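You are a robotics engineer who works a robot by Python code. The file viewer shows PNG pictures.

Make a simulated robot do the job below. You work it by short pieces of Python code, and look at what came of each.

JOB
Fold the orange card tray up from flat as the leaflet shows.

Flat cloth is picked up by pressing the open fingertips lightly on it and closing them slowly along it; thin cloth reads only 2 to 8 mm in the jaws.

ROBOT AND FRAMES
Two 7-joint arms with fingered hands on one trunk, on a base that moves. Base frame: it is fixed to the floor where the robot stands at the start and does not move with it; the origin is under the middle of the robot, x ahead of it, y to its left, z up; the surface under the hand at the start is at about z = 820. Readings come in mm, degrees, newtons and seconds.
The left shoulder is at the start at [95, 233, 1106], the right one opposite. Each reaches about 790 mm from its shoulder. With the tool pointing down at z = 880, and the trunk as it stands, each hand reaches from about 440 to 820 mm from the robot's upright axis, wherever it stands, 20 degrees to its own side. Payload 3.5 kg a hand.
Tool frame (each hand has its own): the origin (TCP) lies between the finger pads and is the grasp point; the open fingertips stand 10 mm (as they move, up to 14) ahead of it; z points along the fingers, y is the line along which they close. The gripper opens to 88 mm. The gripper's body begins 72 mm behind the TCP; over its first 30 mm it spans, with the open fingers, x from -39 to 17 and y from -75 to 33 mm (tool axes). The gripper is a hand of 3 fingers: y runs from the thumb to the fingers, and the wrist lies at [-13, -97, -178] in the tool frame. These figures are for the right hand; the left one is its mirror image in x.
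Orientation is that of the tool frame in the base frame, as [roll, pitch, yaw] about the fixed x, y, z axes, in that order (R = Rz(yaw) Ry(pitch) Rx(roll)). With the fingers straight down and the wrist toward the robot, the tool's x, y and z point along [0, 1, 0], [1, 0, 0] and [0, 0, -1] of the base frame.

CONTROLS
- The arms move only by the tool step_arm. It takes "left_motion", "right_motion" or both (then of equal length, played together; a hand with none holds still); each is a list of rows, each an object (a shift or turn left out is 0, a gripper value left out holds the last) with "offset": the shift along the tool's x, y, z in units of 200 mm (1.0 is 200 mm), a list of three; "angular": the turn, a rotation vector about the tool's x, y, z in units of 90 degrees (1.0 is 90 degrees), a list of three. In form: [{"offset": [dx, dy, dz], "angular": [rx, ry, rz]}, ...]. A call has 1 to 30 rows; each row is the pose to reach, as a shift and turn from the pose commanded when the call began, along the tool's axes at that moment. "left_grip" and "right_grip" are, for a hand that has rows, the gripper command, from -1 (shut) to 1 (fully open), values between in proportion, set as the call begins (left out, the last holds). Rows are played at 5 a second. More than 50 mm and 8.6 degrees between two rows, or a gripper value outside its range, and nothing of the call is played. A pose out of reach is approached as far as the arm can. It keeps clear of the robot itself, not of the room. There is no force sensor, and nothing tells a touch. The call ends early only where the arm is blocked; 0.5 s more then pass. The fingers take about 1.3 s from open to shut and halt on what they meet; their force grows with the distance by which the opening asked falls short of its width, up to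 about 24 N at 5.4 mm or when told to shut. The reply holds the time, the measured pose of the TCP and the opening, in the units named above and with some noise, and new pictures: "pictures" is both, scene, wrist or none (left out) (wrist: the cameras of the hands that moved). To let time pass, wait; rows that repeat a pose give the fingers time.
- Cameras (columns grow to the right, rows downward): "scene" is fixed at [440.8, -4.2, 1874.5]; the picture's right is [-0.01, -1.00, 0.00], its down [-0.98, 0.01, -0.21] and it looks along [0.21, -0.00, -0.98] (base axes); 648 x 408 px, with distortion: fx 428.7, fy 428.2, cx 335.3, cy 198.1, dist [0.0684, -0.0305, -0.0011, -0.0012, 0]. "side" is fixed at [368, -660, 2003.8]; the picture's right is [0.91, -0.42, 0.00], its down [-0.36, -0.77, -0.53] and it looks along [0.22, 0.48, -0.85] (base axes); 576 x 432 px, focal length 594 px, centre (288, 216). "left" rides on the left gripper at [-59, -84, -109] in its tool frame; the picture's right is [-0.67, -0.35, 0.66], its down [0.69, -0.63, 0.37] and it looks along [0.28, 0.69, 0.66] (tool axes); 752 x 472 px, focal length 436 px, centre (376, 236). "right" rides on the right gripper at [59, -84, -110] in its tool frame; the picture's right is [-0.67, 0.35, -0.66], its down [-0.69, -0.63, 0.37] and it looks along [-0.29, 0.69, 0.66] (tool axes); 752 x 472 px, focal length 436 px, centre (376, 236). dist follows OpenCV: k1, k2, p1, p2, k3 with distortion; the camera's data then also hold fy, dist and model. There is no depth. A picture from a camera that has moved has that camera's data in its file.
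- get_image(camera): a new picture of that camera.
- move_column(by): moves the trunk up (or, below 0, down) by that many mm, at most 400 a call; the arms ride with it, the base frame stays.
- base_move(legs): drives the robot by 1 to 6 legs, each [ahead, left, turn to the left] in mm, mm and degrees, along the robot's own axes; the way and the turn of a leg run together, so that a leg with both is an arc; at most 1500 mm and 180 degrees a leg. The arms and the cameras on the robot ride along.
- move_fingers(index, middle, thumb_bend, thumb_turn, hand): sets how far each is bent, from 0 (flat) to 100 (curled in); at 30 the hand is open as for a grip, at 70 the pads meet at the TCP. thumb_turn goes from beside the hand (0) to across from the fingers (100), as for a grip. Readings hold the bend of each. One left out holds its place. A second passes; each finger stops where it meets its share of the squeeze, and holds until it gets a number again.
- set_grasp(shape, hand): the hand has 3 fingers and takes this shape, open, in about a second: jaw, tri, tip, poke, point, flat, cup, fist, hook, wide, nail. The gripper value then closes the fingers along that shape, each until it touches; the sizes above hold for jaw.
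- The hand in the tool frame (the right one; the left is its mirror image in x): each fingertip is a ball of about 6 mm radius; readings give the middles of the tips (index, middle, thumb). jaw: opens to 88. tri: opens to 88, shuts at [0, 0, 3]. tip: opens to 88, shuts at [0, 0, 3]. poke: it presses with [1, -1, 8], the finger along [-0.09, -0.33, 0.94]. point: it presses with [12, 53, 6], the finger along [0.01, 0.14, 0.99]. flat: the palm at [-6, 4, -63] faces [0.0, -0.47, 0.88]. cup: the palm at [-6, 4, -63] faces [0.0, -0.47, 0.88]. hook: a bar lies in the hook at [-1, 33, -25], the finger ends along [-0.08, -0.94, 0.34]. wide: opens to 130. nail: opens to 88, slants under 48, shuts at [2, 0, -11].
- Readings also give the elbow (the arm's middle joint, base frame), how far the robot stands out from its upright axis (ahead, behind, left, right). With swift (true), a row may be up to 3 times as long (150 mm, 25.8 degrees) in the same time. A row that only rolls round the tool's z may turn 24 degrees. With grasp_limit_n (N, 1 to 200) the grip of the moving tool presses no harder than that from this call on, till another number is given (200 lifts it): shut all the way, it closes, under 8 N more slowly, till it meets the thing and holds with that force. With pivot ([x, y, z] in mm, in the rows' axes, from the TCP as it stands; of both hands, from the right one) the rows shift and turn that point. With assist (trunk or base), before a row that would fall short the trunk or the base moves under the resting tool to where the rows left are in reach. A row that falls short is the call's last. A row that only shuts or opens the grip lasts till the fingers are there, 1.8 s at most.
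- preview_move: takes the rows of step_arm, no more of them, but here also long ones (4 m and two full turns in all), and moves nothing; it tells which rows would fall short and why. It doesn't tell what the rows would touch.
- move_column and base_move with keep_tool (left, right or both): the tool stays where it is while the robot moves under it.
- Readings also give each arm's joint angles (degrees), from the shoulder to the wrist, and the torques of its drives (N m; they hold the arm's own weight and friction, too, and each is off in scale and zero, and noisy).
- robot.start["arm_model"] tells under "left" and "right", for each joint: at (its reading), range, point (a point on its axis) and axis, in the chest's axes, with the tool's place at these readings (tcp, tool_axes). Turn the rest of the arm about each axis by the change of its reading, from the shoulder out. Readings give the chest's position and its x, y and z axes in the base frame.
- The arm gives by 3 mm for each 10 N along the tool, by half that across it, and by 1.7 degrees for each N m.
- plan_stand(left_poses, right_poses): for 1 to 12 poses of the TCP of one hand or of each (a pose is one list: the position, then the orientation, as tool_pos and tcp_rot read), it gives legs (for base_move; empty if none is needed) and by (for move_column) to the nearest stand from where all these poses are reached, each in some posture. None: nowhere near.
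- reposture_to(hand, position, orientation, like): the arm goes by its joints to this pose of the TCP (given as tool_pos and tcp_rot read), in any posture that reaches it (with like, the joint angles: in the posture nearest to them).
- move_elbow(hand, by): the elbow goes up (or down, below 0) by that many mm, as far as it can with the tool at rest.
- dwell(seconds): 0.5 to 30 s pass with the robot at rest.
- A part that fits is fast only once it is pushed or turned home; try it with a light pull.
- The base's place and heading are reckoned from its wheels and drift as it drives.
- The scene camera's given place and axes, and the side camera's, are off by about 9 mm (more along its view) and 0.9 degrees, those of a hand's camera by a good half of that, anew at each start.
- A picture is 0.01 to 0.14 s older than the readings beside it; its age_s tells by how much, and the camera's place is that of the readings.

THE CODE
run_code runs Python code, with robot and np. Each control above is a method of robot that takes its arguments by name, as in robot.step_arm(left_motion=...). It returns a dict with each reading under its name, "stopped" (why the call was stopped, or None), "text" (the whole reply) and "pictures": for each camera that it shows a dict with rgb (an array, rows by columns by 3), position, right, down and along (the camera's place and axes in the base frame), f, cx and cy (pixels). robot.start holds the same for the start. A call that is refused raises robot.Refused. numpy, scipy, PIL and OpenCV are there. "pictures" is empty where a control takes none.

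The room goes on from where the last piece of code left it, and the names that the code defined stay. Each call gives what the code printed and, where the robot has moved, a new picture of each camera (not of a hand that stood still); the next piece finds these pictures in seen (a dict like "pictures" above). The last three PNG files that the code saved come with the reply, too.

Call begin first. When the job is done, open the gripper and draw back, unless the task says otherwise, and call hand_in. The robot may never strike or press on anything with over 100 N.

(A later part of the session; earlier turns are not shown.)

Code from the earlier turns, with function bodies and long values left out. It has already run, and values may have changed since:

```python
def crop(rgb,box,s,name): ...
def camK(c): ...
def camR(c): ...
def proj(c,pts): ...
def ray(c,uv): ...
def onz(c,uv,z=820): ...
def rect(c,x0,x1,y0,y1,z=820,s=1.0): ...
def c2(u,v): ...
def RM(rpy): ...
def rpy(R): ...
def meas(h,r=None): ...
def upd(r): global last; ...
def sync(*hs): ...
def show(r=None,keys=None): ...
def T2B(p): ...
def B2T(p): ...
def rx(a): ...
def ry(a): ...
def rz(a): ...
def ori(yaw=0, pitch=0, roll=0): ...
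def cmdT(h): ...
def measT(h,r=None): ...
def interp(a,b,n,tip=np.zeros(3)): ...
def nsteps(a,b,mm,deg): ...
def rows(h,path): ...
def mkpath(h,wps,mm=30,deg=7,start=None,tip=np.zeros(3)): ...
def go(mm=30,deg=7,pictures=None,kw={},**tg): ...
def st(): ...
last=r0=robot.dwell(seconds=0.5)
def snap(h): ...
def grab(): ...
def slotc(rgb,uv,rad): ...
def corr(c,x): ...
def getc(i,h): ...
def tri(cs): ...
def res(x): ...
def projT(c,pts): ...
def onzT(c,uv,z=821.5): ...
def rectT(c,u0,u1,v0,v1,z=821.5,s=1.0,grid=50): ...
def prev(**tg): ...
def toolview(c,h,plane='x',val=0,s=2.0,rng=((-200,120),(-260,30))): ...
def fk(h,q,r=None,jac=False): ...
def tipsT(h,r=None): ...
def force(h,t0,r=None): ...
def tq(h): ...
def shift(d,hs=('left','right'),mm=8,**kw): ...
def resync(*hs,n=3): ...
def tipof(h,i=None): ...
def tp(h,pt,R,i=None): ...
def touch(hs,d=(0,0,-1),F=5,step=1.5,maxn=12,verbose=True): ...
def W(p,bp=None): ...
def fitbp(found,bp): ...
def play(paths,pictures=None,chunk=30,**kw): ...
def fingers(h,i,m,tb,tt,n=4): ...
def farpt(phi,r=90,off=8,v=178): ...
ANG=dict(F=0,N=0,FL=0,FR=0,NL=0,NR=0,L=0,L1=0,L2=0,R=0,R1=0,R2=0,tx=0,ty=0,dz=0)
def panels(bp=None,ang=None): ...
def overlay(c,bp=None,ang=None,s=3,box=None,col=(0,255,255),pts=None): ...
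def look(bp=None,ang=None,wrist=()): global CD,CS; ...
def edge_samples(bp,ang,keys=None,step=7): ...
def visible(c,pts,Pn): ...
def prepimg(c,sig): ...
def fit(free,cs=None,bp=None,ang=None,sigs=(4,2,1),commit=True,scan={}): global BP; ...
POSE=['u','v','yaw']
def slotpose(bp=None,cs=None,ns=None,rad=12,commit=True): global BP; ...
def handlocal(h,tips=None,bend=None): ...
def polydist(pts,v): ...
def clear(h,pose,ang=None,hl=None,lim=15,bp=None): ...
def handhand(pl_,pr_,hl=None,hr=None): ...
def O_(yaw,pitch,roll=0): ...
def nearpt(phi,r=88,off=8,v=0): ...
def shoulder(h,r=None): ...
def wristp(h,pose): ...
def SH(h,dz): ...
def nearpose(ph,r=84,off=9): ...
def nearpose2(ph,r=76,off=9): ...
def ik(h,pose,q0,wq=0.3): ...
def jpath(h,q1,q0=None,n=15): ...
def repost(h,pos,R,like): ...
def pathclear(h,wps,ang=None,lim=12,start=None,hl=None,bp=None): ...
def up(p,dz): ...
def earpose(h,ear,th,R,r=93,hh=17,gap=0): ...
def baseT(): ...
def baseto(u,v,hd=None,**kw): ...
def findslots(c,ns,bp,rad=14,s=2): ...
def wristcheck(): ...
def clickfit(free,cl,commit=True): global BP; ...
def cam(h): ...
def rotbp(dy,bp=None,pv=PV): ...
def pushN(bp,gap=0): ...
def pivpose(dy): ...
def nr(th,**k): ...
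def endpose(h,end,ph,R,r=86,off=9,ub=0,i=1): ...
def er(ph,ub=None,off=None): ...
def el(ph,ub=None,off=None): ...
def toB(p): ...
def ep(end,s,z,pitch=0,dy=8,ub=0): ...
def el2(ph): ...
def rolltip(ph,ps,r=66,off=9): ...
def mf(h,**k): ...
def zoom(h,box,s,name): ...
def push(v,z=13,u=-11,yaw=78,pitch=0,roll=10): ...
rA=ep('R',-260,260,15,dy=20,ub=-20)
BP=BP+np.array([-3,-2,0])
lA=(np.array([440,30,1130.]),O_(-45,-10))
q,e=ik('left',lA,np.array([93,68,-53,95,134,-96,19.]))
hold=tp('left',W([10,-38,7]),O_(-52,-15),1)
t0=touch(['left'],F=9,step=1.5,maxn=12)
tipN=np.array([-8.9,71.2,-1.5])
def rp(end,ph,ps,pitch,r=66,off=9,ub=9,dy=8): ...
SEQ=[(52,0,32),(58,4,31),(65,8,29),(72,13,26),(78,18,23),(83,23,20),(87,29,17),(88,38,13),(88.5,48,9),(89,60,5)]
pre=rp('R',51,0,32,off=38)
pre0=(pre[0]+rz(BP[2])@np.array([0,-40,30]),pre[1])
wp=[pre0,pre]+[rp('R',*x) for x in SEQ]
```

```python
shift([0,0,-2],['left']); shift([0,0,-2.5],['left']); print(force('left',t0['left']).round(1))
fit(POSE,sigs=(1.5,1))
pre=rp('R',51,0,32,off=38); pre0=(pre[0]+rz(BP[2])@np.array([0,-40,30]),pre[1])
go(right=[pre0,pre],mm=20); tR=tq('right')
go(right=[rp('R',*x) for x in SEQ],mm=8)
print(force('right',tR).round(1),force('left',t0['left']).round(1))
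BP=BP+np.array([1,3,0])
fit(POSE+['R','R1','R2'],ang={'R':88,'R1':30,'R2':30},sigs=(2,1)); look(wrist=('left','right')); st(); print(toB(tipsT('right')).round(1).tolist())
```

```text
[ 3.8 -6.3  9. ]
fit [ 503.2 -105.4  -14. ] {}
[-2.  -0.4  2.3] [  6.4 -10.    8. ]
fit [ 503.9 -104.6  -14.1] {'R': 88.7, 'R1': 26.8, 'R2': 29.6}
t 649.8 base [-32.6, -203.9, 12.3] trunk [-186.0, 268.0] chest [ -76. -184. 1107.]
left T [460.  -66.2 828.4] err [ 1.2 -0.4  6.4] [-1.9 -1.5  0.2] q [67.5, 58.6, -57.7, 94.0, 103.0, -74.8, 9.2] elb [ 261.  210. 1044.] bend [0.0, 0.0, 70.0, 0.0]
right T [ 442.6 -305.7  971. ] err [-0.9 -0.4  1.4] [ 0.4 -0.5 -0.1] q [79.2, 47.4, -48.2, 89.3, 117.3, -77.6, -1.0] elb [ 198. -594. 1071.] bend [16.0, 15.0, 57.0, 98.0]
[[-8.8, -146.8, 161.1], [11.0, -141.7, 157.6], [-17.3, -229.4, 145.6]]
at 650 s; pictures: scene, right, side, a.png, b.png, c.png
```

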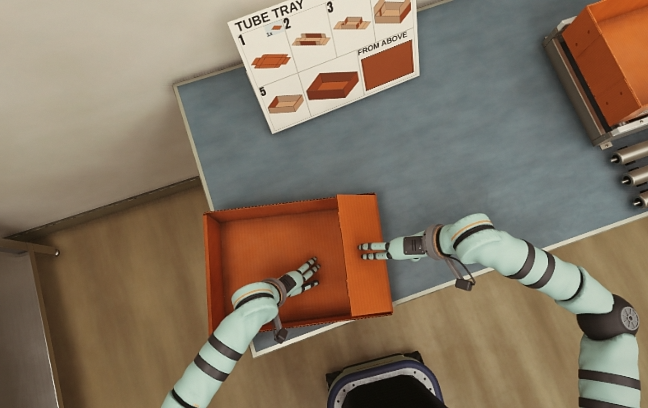

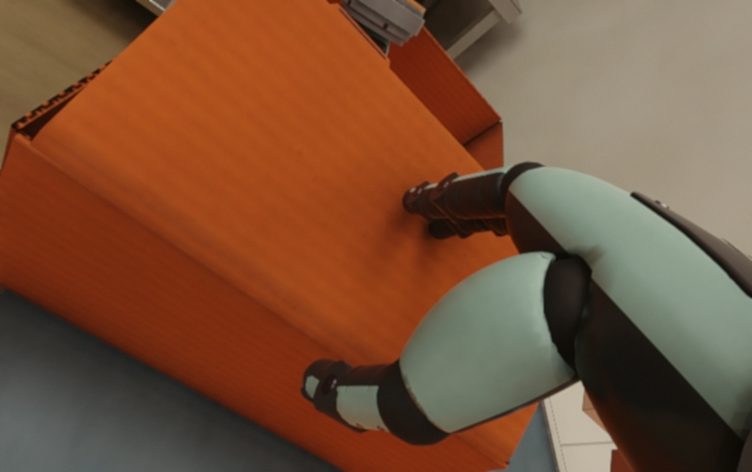

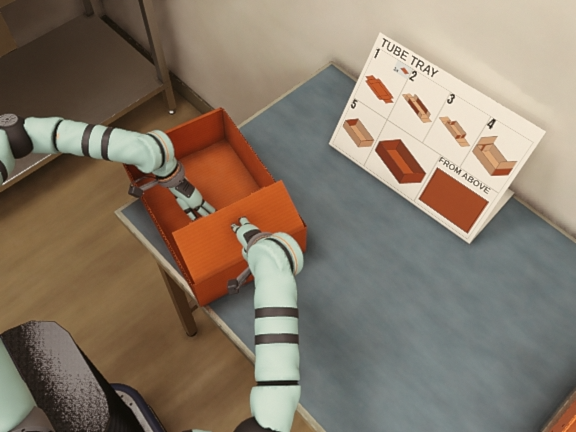

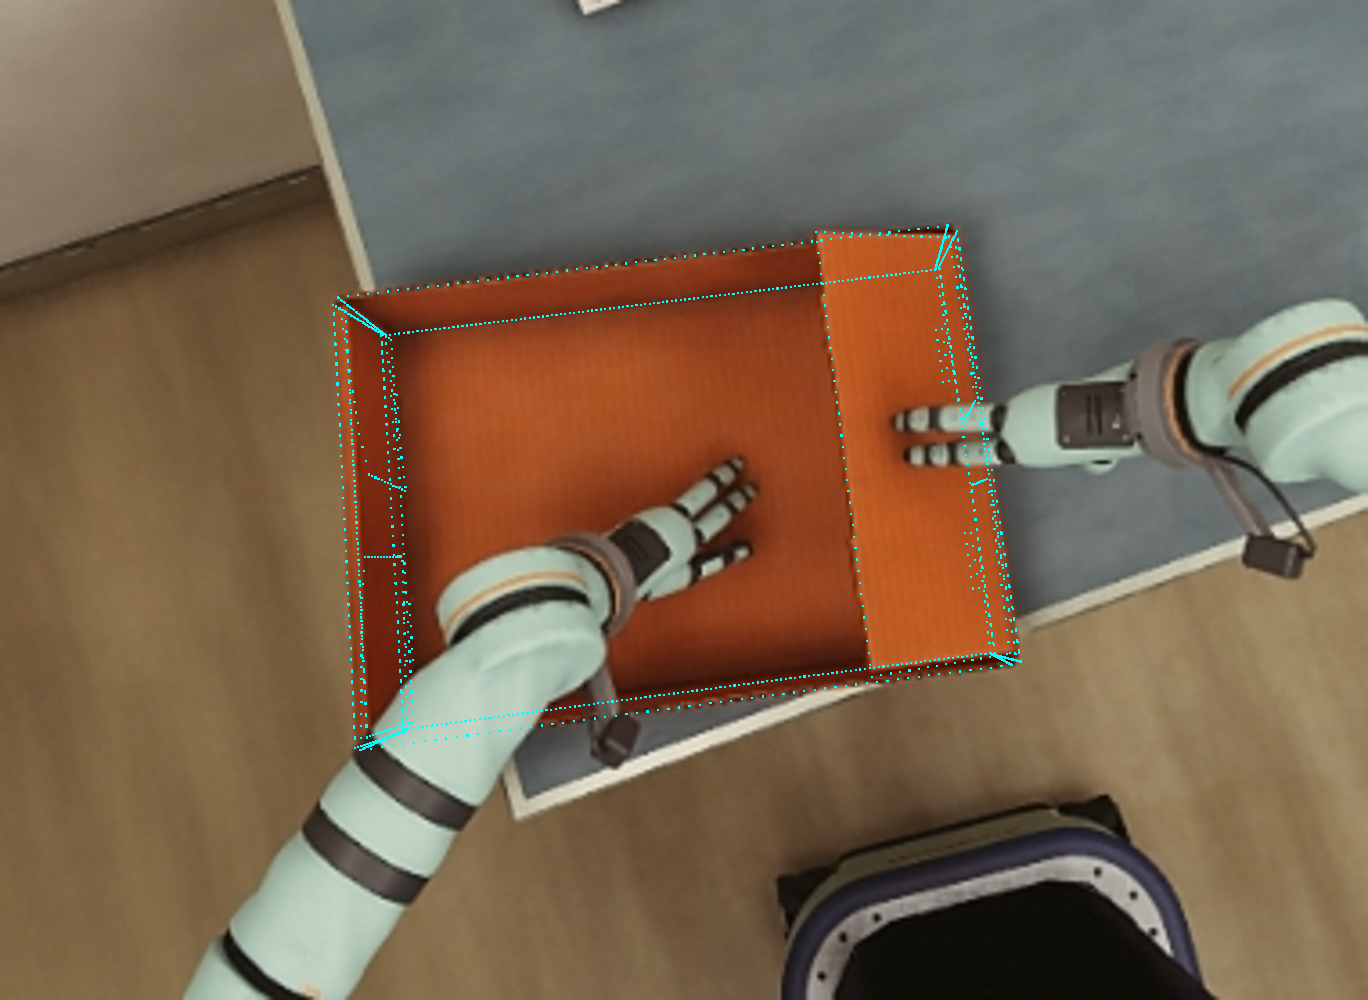

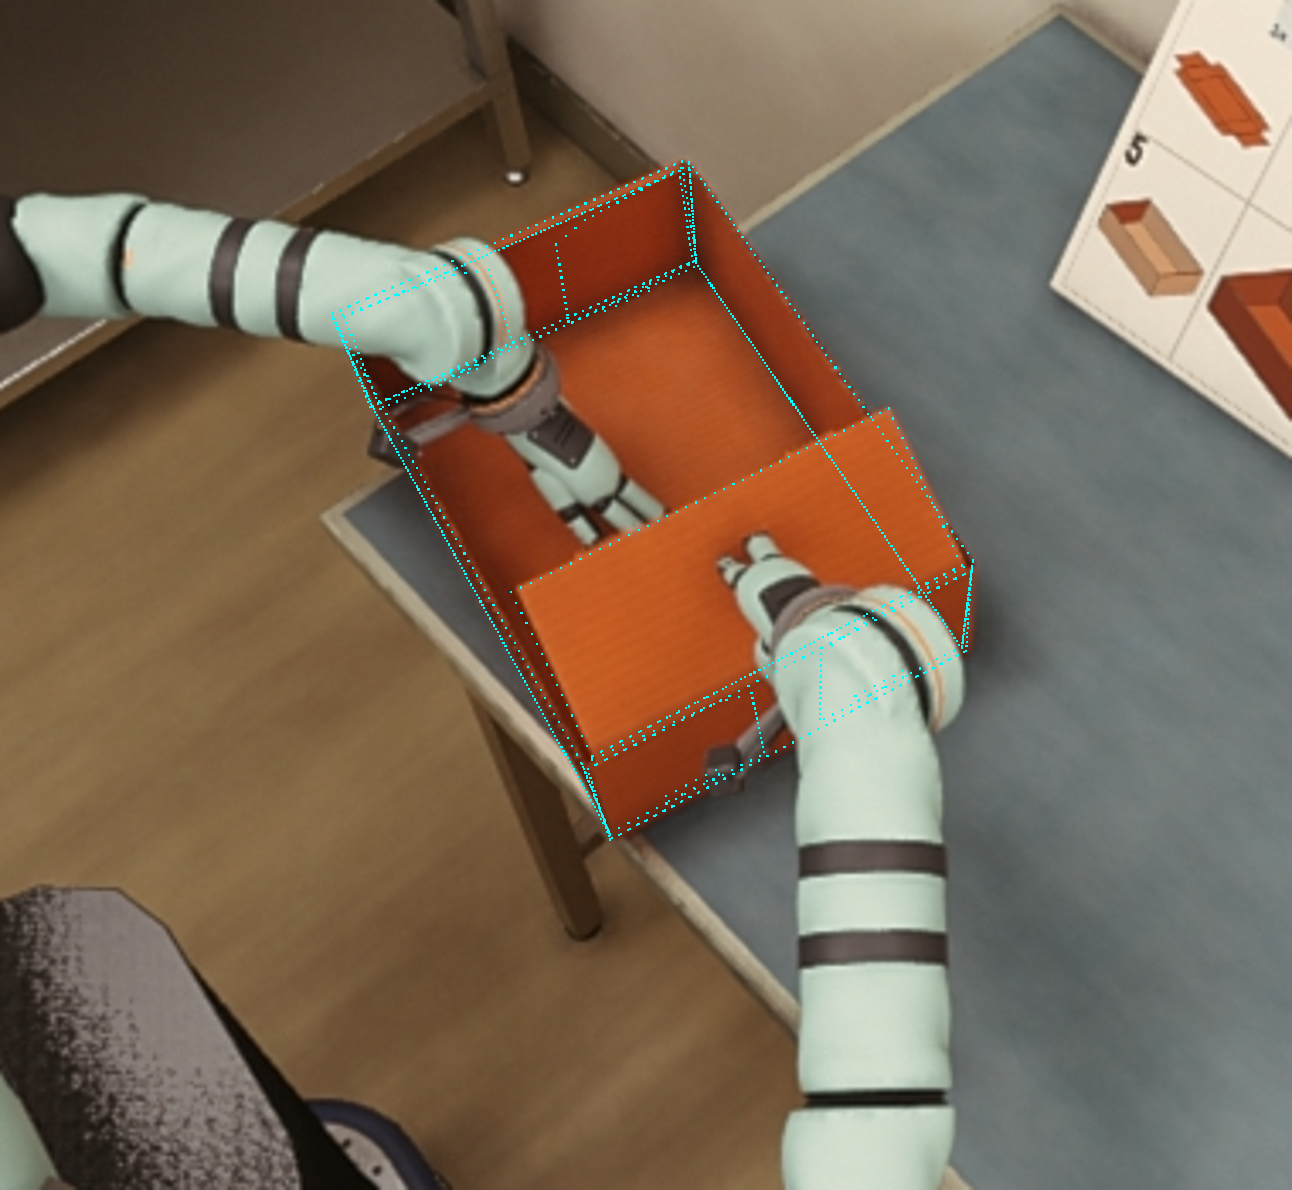

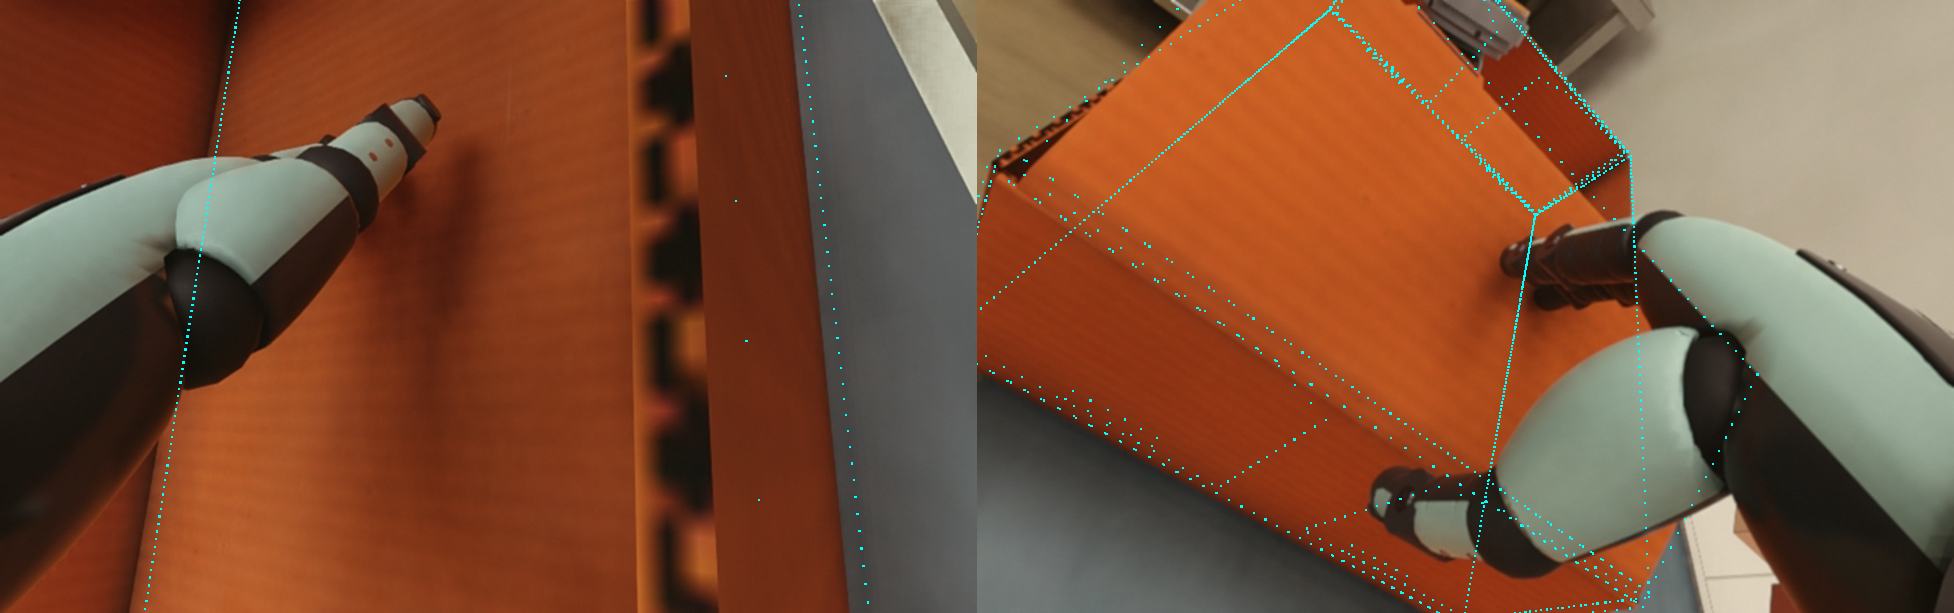

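```python
wp=[rp('R',89.5,ps,pt) for ps,pt in ((68,3),(76,1),(84,0),(92,0))]+[ep('R',1,108,0,ub=-10),ep('R',2,98,0,ub=-10),ep('R',5,90,0,ub=-10)]
for w in wp: print(toB(w[0]).round(),handhand(cmdT('left'),w))
assert prev(right=wp)
go(right=wp[:4],mm=6); print(last['right_bend'],toB(tipsT('right')).round(1).tolist())
go(right=wp[4:],mm=5); print(last['right_bend'],toB(tipsT('right')).round(1).tolist())
fit(POSE+['R','R1','R2'],ang={'R':88,'R1':55,'R2':53},sigs=(2,1)); look(wrist=('left','right')); st()
```

```text
[ -10. -202.  142.] (140, 'palm', 'fing')
[ -10. -197.  136.] (132, 'palm', 'fing')
[ -10. -194.  128.] (124, 'palm', 'fing')
[ -10. -192.  119.] (118, 'prox', 'fing')
[ -10. -192.  108.] (111, 'prox', 'fing')
[ -10. -191.   98.] (104, 'prox', 'fing')
[ -10. -188.   90.] (97, 'prox', 'fing')
['every row is in reach']
[15.0, 15.0, 56.0, 97.0] [[-7.4, -127.2, 128.7], [12.5, -124.9, 123.5], [-14.1, -213.0, 119.2]]
[15.0, 15.0, 56.0, 97.0] [[-6.4, -121.9, 96.7], [13.0, -119.8, 91.8], [-14.1, -208.9, 87.6]]
fit [ 503.7 -105.3  -14.1] {'R': 88.9, 'R1': 53.6, 'R2': 53.0}
t 654.1 base [-32.6, -203.9, 12.3] trunk [-186.0, 268.0] chest [ -74. -183. 1106.]
left T [459.9 -65.9 828.4] err [ 1.2 -0.2  6.4] [-1.9 -1.4  0.1] q [67.5, 58.6, -57.7, 94.1, 103.0, -74.9, 9.2] elb [ 261.  210. 1044.] bend [0.0, 0.0, 70.0, 0.0]
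right T [ 449.1 -285.1  911.6] err [ 0.7 -0.7  0.1] [ 0.5 -0.1 -0.2] q [78.2, 41.2, -53.1, 85.0, 110.6, -76.4, -0.7] elb [ 209. -571. 1049.] bend [15.0, 15.0, 56.0, 97.0]
at 654 s; pictures: scene, right, side, a.png, b.png, c.png
```

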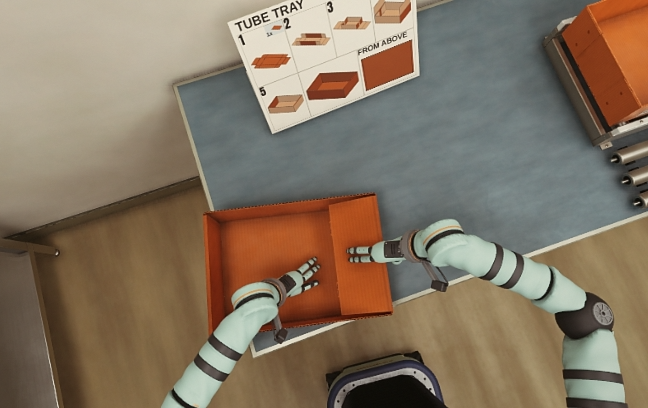

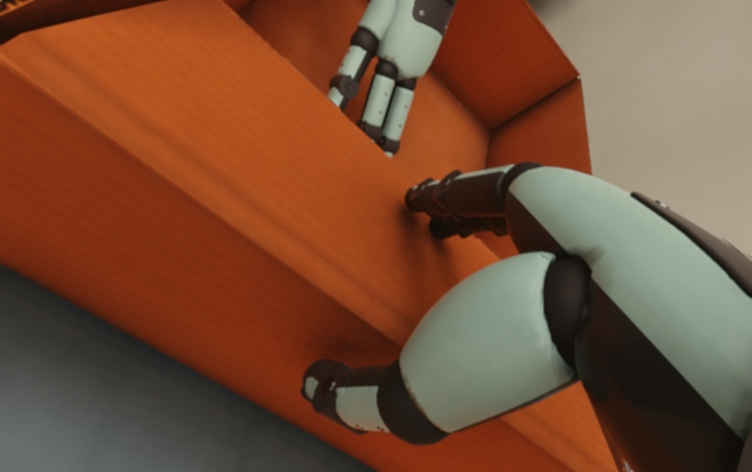

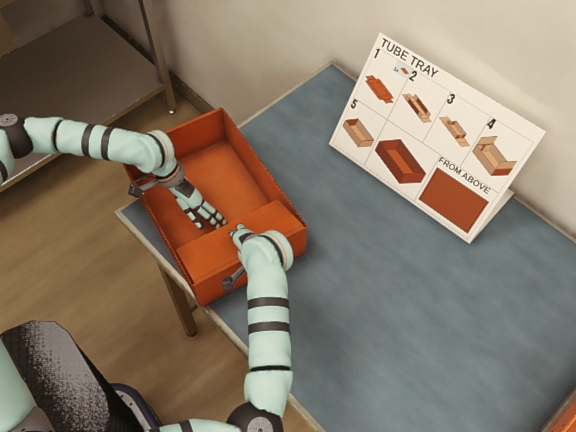

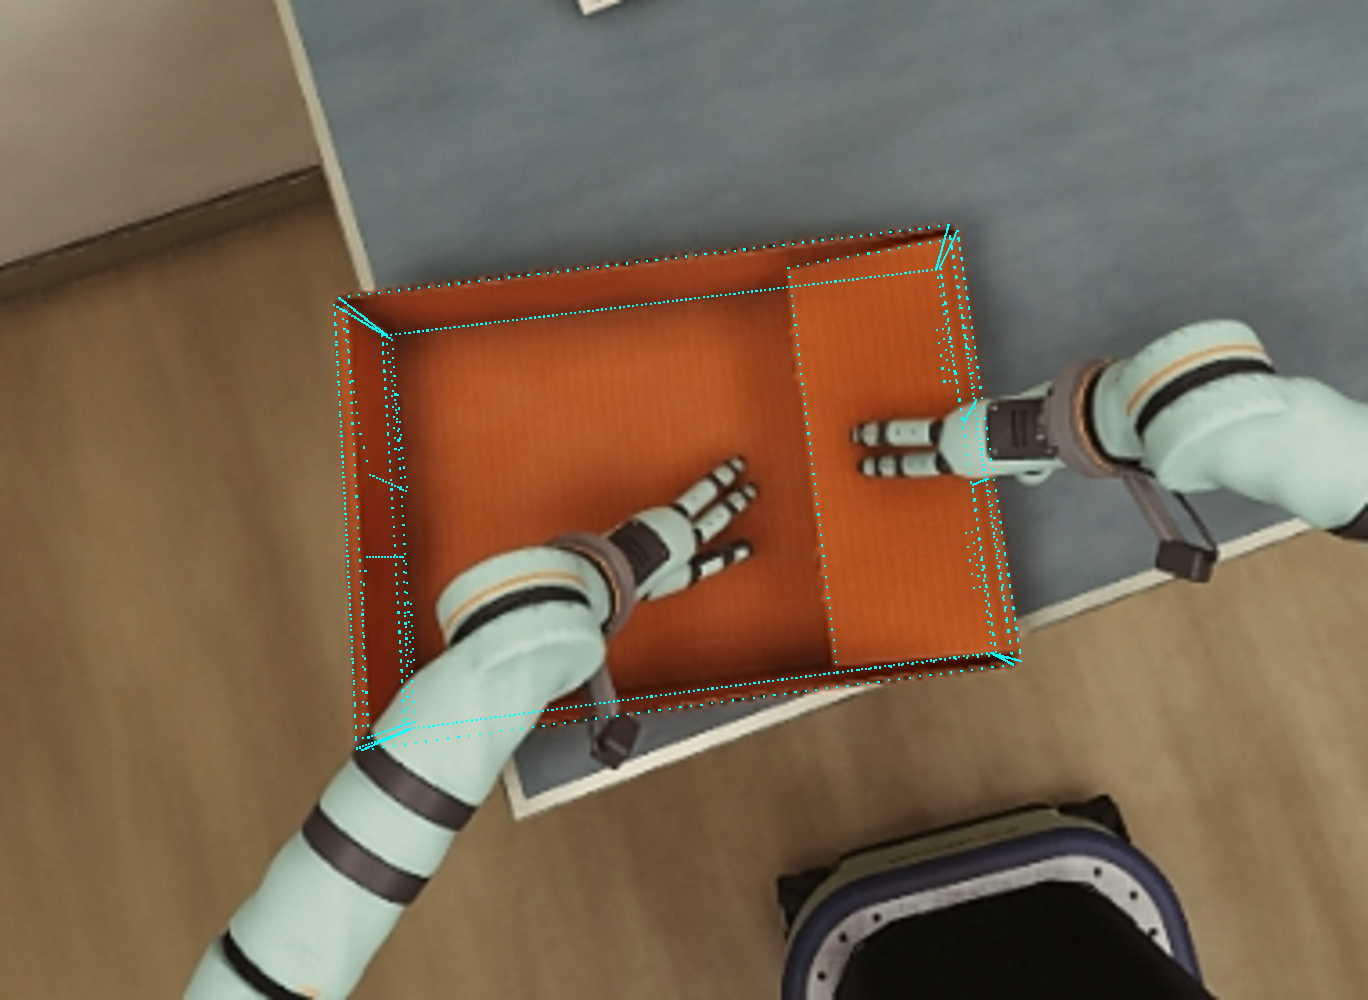

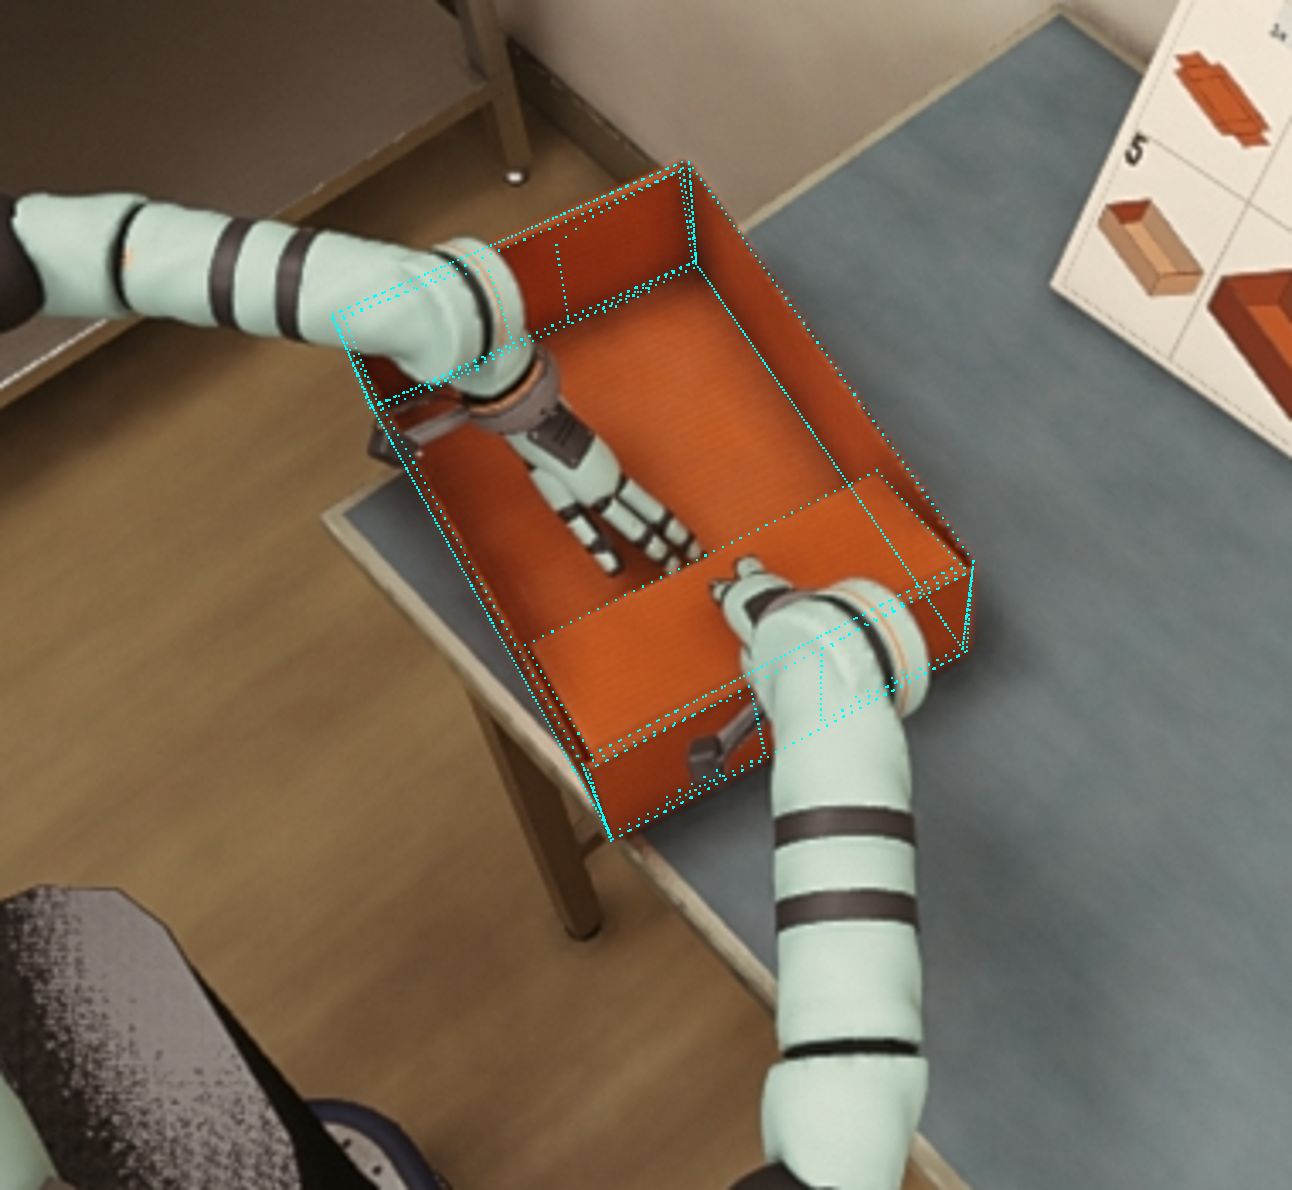

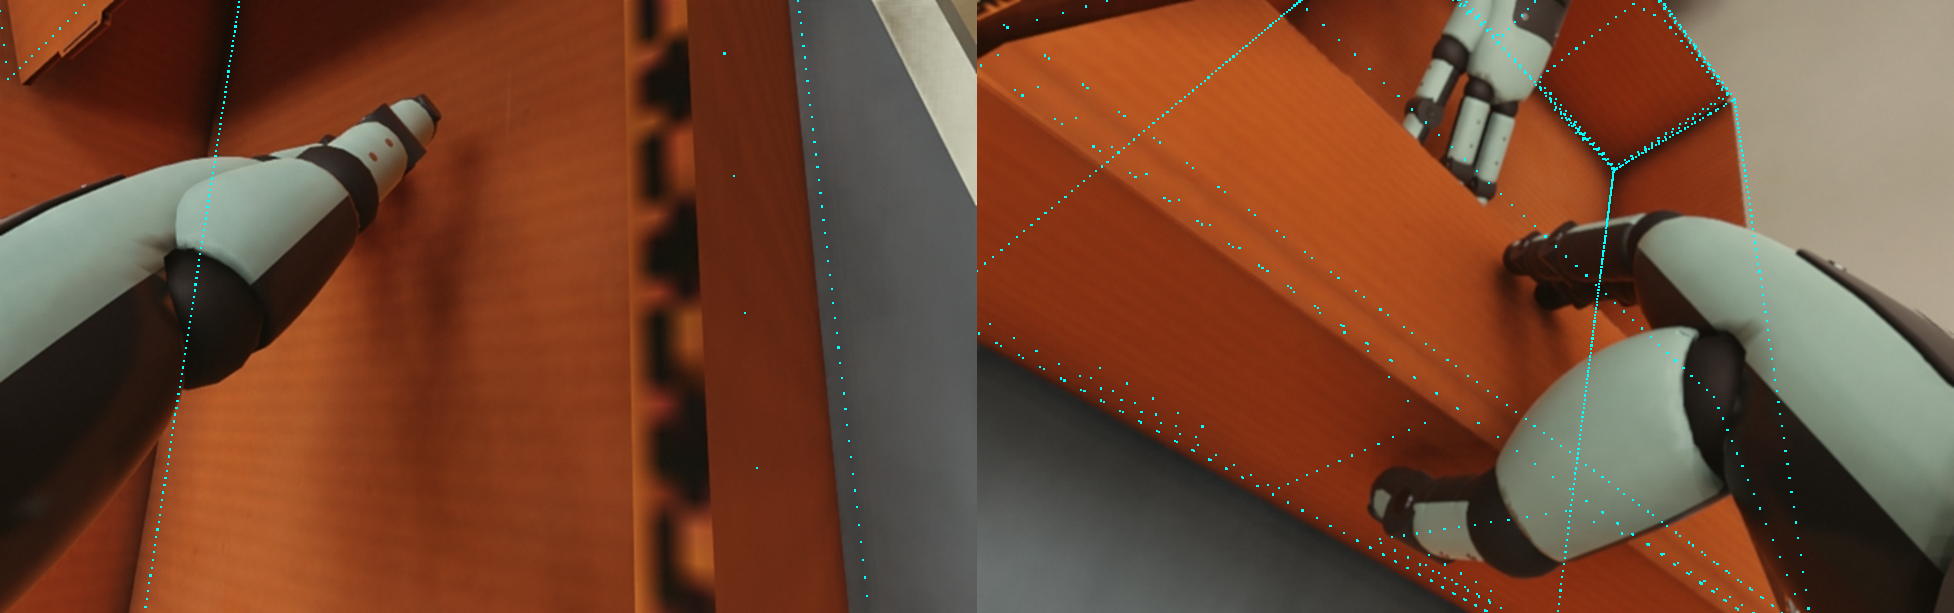

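```python
def rep(): print('   ',last['right_bend'],toB(tipsT('right')).round().tolist())
go(right=ep('R',9,80,0,ub=-10),mm=4); rep()
mf('right',index=27,middle=27); upd(robot.dwell(seconds=0.7)); rep()
go(right=ep('R',10,66,0,ub=-10),mm=4); rep()
mf('right',index=38,middle=38); upd(robot.dwell(seconds=0.7)); rep()
go(right=ep('R',10,58,0,ub=-10),mm=4); rep()
mf('right',index=48,middle=48); upd(robot.dwell(seconds=0.7)); rep()
fit(POSE+['R','R1','R2'],ang={'R':88,'R1':78,'R2':78},sigs=(1.5,1)); look(wrist=('left','right')); st()
```

```text
[15.0, 17.0, 60.0, 97.0] [[-7.0, -118.0, 89.0], [18.0, -120.0, 82.0], [-14.0, -205.0, 80.0]]
right {'index': 27, 'middle': 27} [30.0, 26.0, 60.0, 98.0] [[5.0, 48.0, 1.0], [-6.0, 56.0, 4.0], [4.0, -22.0, 3.0]] B [[-7.0, -135.0, 81.0], [5.0, -129.0, 78.0], [-15.0, -204.0, 79.0]]
    [28.0, 27.0, 56.0, 98.0] [[-8.0, -132.0, 81.0], [2.0, -133.0, 80.0], [-16.0, -204.0, 79.0]]
    [27.0, 28.0, 56.0, 98.0] [[-8.0, -129.0, 66.0], [2.0, -131.0, 65.0], [-17.0, -202.0, 64.0]]
right {'index': 38, 'middle': 38} [31.0, 33.0, 45.0, 98.0] [[6.0, 48.0, 3.0], [-10.0, 46.0, 3.0], [3.0, -22.0, 4.0]] B [[-9.0, -135.0, 64.0], [6.0, -139.0, 63.0], [-17.0, -204.0, 62.0]]
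    [31.0, 33.0, 45.0, 98.0] [[-9.0, -135.0, 63.0], [6.0, -139.0, 63.0], [-17.0, -204.0, 62.0]]
    [31.0, 37.0, 45.0, 98.0] [[-10.0, -135.0, 57.0], [6.0, -143.0, 57.0], [-18.0, -203.0, 55.0]]
right {'index': 48, 'middle': 48} [34.0, 44.0, 57.0, 98.0] [[6.0, 44.0, 4.0], [-9.0, 34.0, 4.0], [4.0, -22.0, 4.0]] B [[-10.0, -138.0, 55.0], [3.0, -150.0, 55.0], [-18.0, -203.0, 55.0]]
    [34.0, 44.0, 57.0, 98.0] [[-11.0, -138.0, 55.0], [3.0, -150.0, 55.0], [-18.0, -203.0, 55.0]]
fit [ 503.1 -104.6  -14.2] {'R': 88.0, 'R1': 74.5, 'R2': 71.5}
t 663.2 base [-32.6, -203.8, 12.3] trunk [-186.0, 268.0] chest [ -75. -183. 1107.]
left T [460.4 -65.5 829.6] err [1.7 0.3 7.6] [-1.9 -1.5  0.1] q [67.5, 58.7, -57.7, 94.2, 103.0, -74.8, 9.2] elb [ 257.  210. 1046.] bend [0.0, 0.0, 70.0, 0.0]
right T [ 448.7 -279.6  880.4] err [-0.8  0.8  0.9] [ 0.2 -0.1 -0. ] q [75.4, 39.2, -54.0, 83.7, 107.2, -73.9, -2.8] elb [ 207. -566. 1032.] bend [34.0, 44.0, 57.0, 98.0]
at 663 s; pictures: scene, right, side, a.png, b.png, c.png
```

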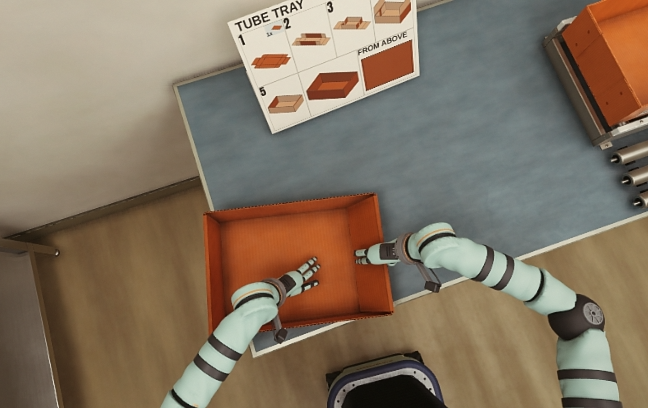

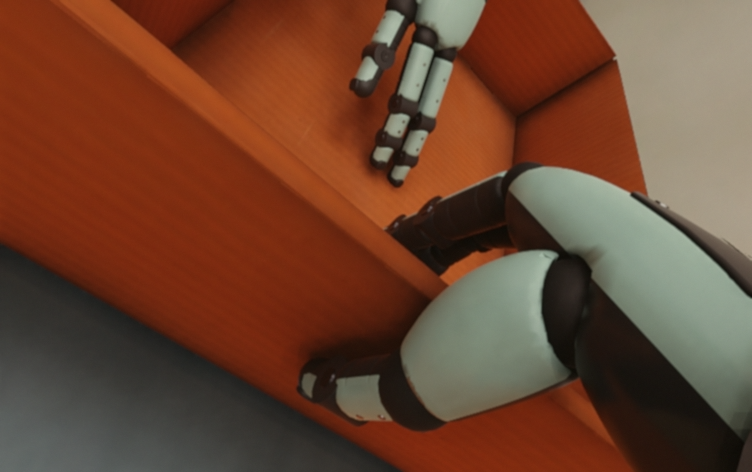

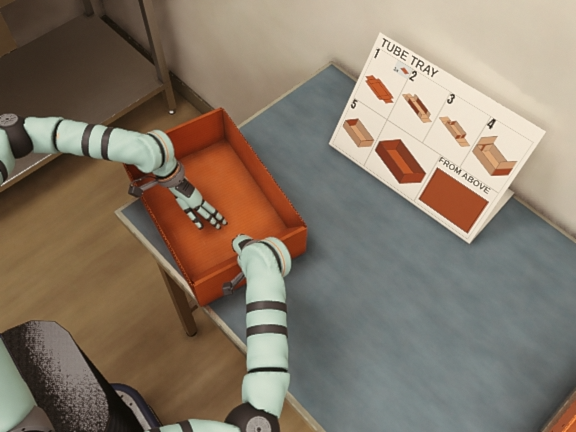

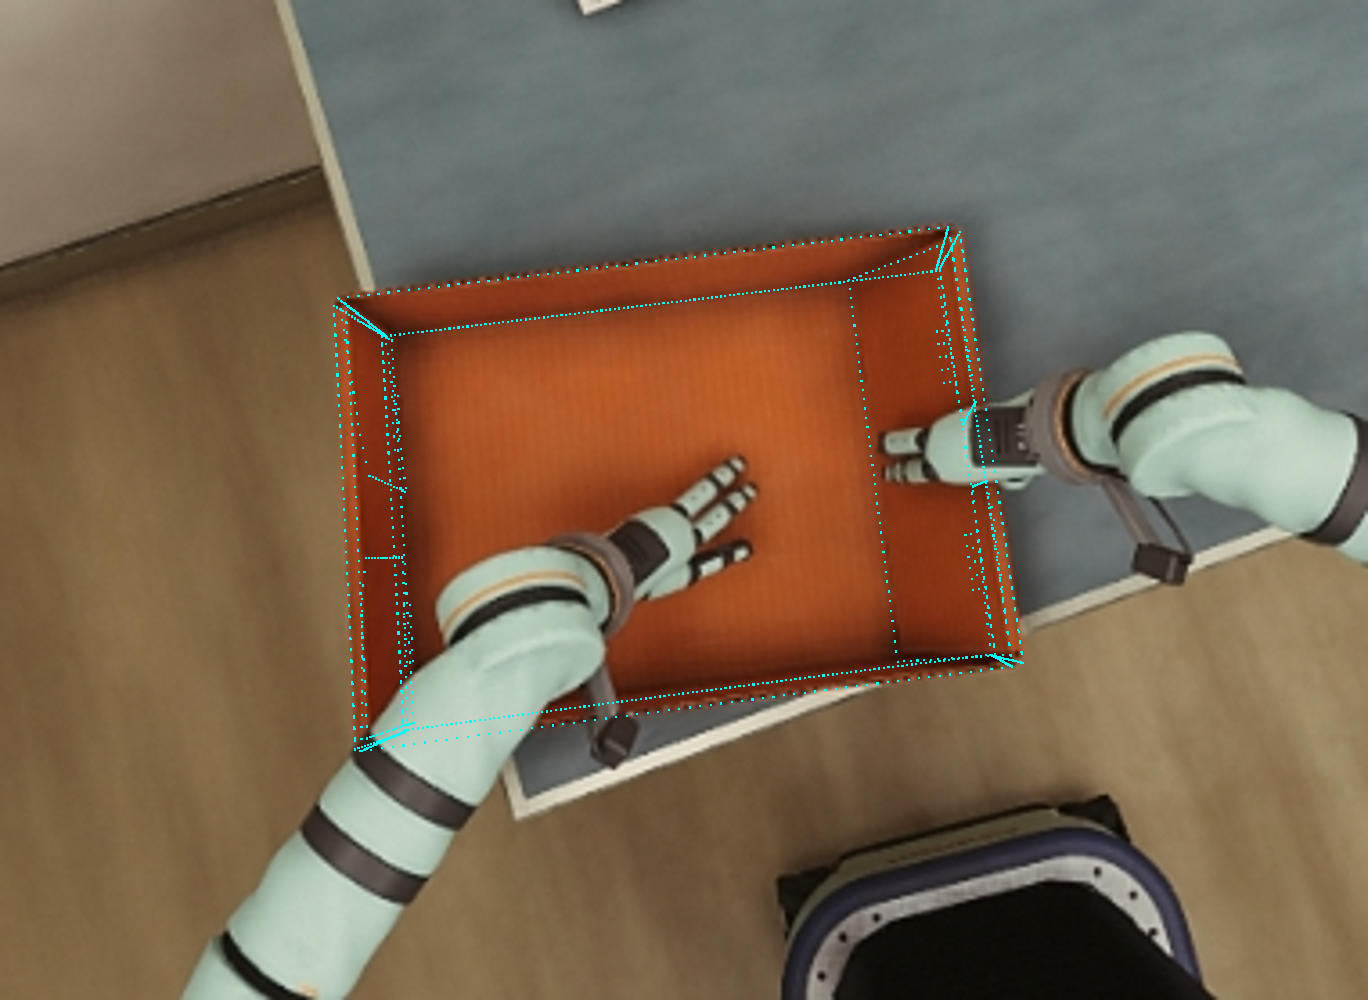

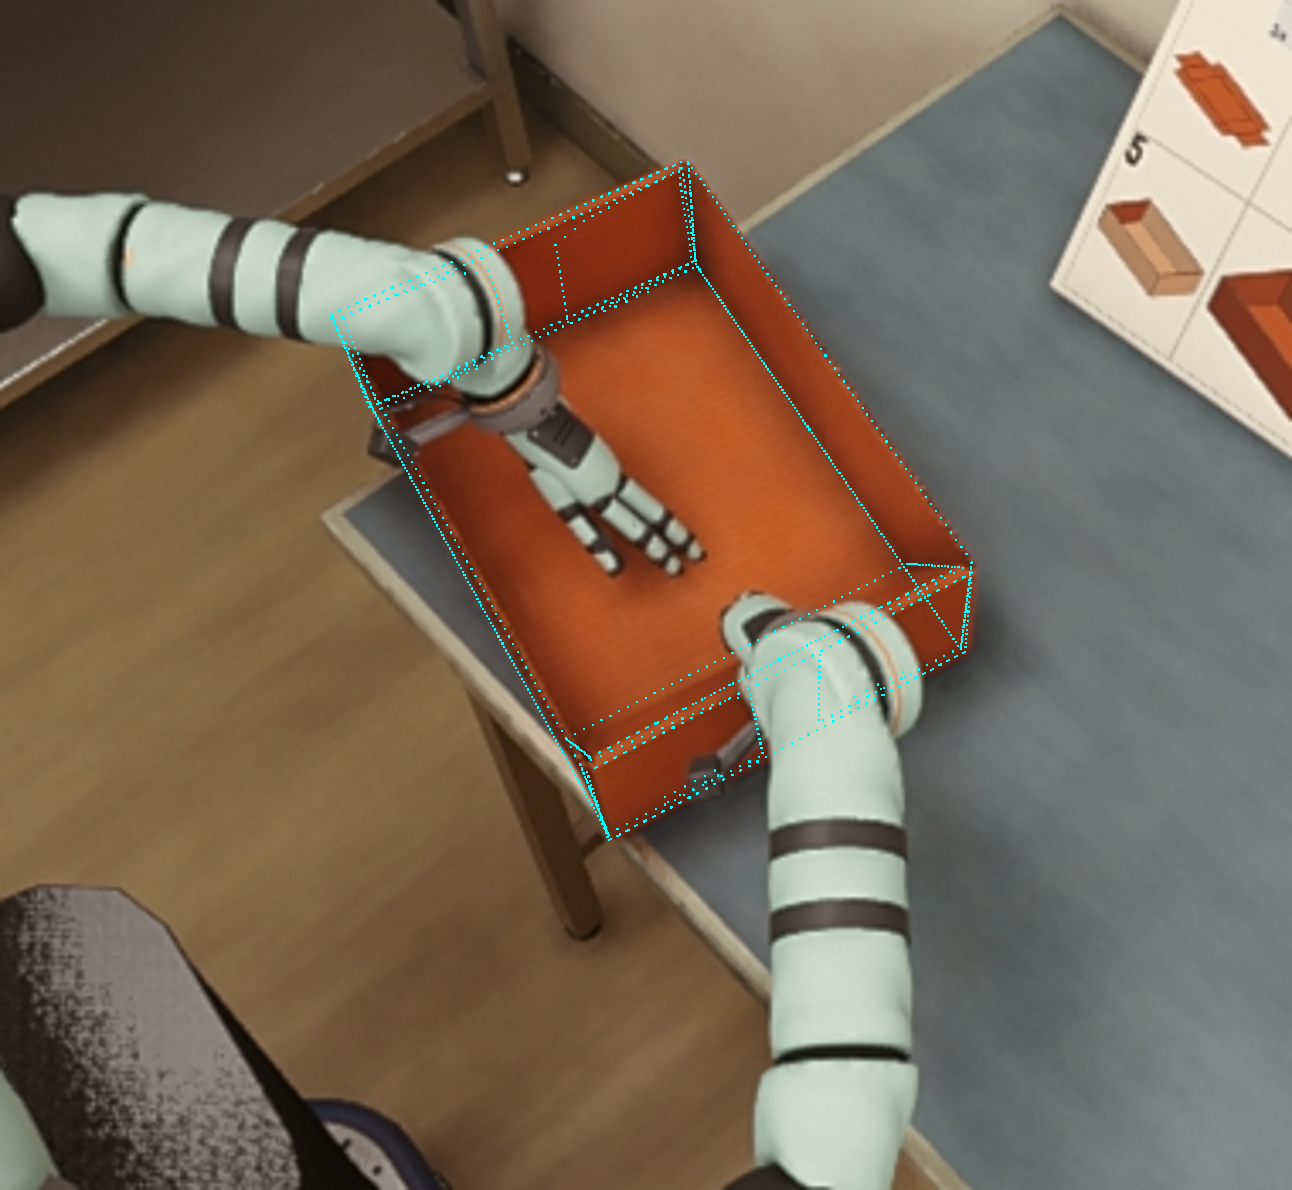

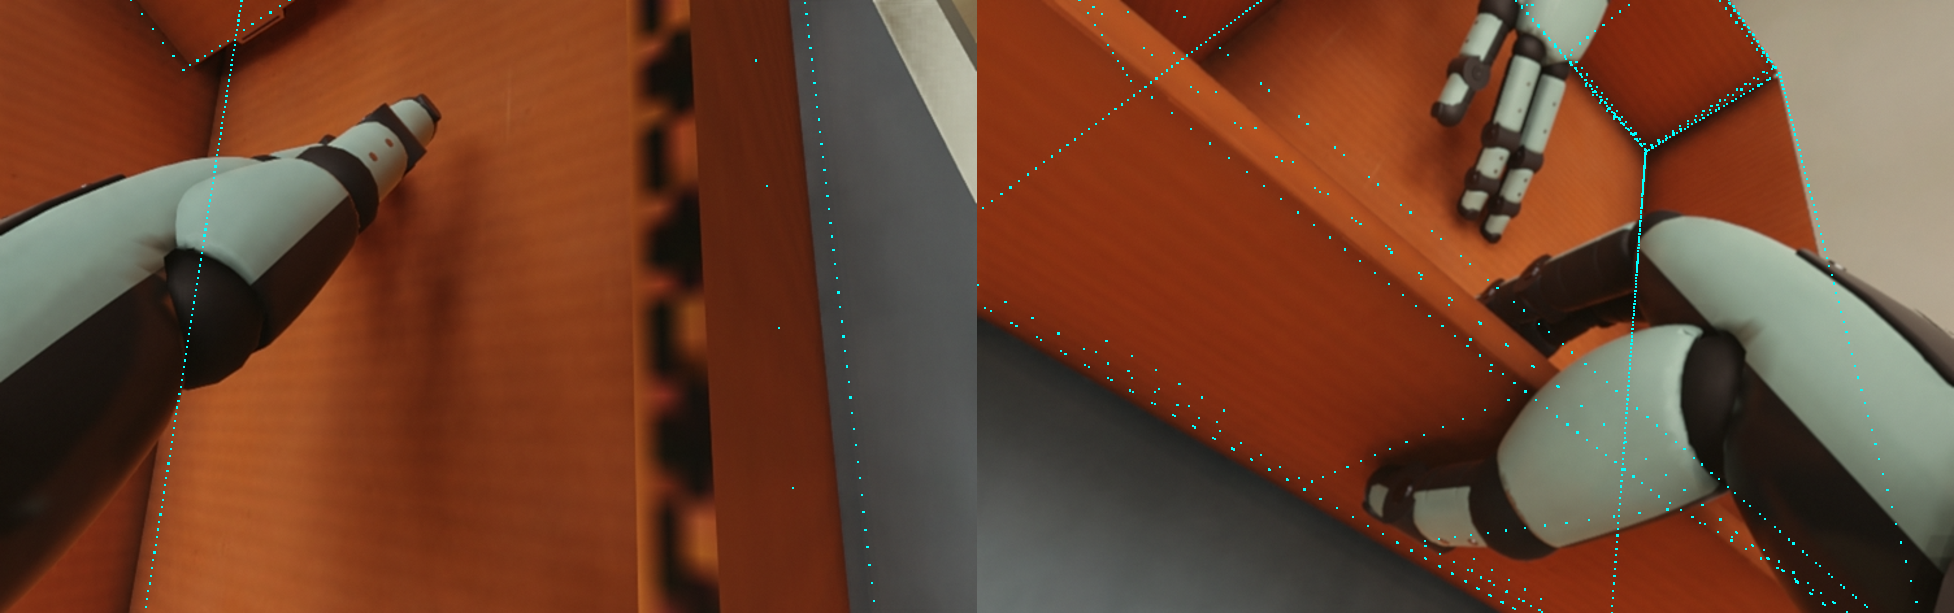

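```python
mf('right',index=54,middle=54); upd(robot.dwell(seconds=0.7)); rep()
go(right=ep('R',10,56,0,ub=-10),mm=4); rep()
mf('right',index=64,middle=64); upd(robot.dwell(seconds=0.7)); rep()
shift([0,0,9],['left'],mm=2); shift([0,0,14],['left'],mm=5)
c0=cmdT('right'); c1=ep('R',6,57,0,ub=-10)
play({'right':interp(c0,c1,4,np.zeros(3))+[c1]*4},right_grip=-1); rep()
upd(robot.dwell(seconds=0.7)); rep()
fit(POSE+['R','R1','R2'],ang={'R':89,'R1':82,'R2':84},sigs=(1.5,1)); look(wrist=('left','right')); st(); rep()
```

```text
right {'index': 54, 'middle': 54} [44.0, 49.0, 59.0, 98.0] [[5.0, 32.0, 6.0], [-11.0, 28.0, 5.0], [4.0, -20.0, 4.0]] B [[-10.0, -151.0, 52.0], [5.0, -157.0, 53.0], [-16.0, -203.0, 54.0]]
    [44.0, 49.0, 59.0, 98.0] [[-10.0, -151.0, 52.0], [5.0, -157.0, 53.0], [-17.0, -203.0, 55.0]]
    [44.0, 50.0, 59.0, 98.0] [[-11.0, -150.0, 52.0], [4.0, -156.0, 53.0], [-18.0, -202.0, 54.0]]
right {'index': 64, 'middle': 64} [63.0, 59.0, 62.0, 98.0] [[5.0, 14.0, 3.0], [-9.0, 17.0, 4.0], [5.0, -21.0, 5.0]] B [[-12.0, -168.0, 54.0], [1.0, -166.0, 52.0], [-17.0, -202.0, 52.0]]
    [63.0, 60.0, 62.0, 98.0] [[-12.0, -167.0, 55.0], [0.0, -167.0, 53.0], [-18.0, -201.0, 55.0]]
    [66.0, 61.0, 61.0, 100.0] [[-12.0, -173.0, 55.0], [0.0, -171.0, 52.0], [-15.0, -203.0, 54.0]]
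    [66.0, 61.0, 61.0, 100.0] [[-12.0, -173.0, 55.0], [0.0, -171.0, 52.0], [-15.0, -203.0, 54.0]]
fit [ 504.5 -108.1  -14.4] {'R': 88.4, 'R1': 81.6, 'R2': 81.9}
t 674.0 base [-32.6, -203.9, 12.3] trunk [-186.0, 268.0] chest [ -72. -182. 1107.]
left T [458.9 -64.6 844.4] err [ 0.2  1.1 -0.6] [0.3 0.1 0.1] q [70.6, 58.9, -58.9, 94.3, 106.0, -79.2, 12.1] elb [ 265.  204. 1056.] bend [0.0, 0.0, 70.0, 0.0]
right T [ 447.5 -281.7  878.3] err [-0.1  1.7 -0.2] [ 0.3 -0.1  0.4] q [74.8, 39.9, -53.8, 84.8, 107.2, -73.7, -3.0] elb [ 204. -568. 1027.] bend [66.0, 61.0, 61.0, 100.0]
    [66.0, 61.0, 61.0, 100.0] [[-14.0, -170.0, 55.0], [-1.0, -168.0, 52.0], [-16.0, -201.0, 54.0]]
at 674 s; pictures: scene, right, left, side, a.png, b.png, c.png
```

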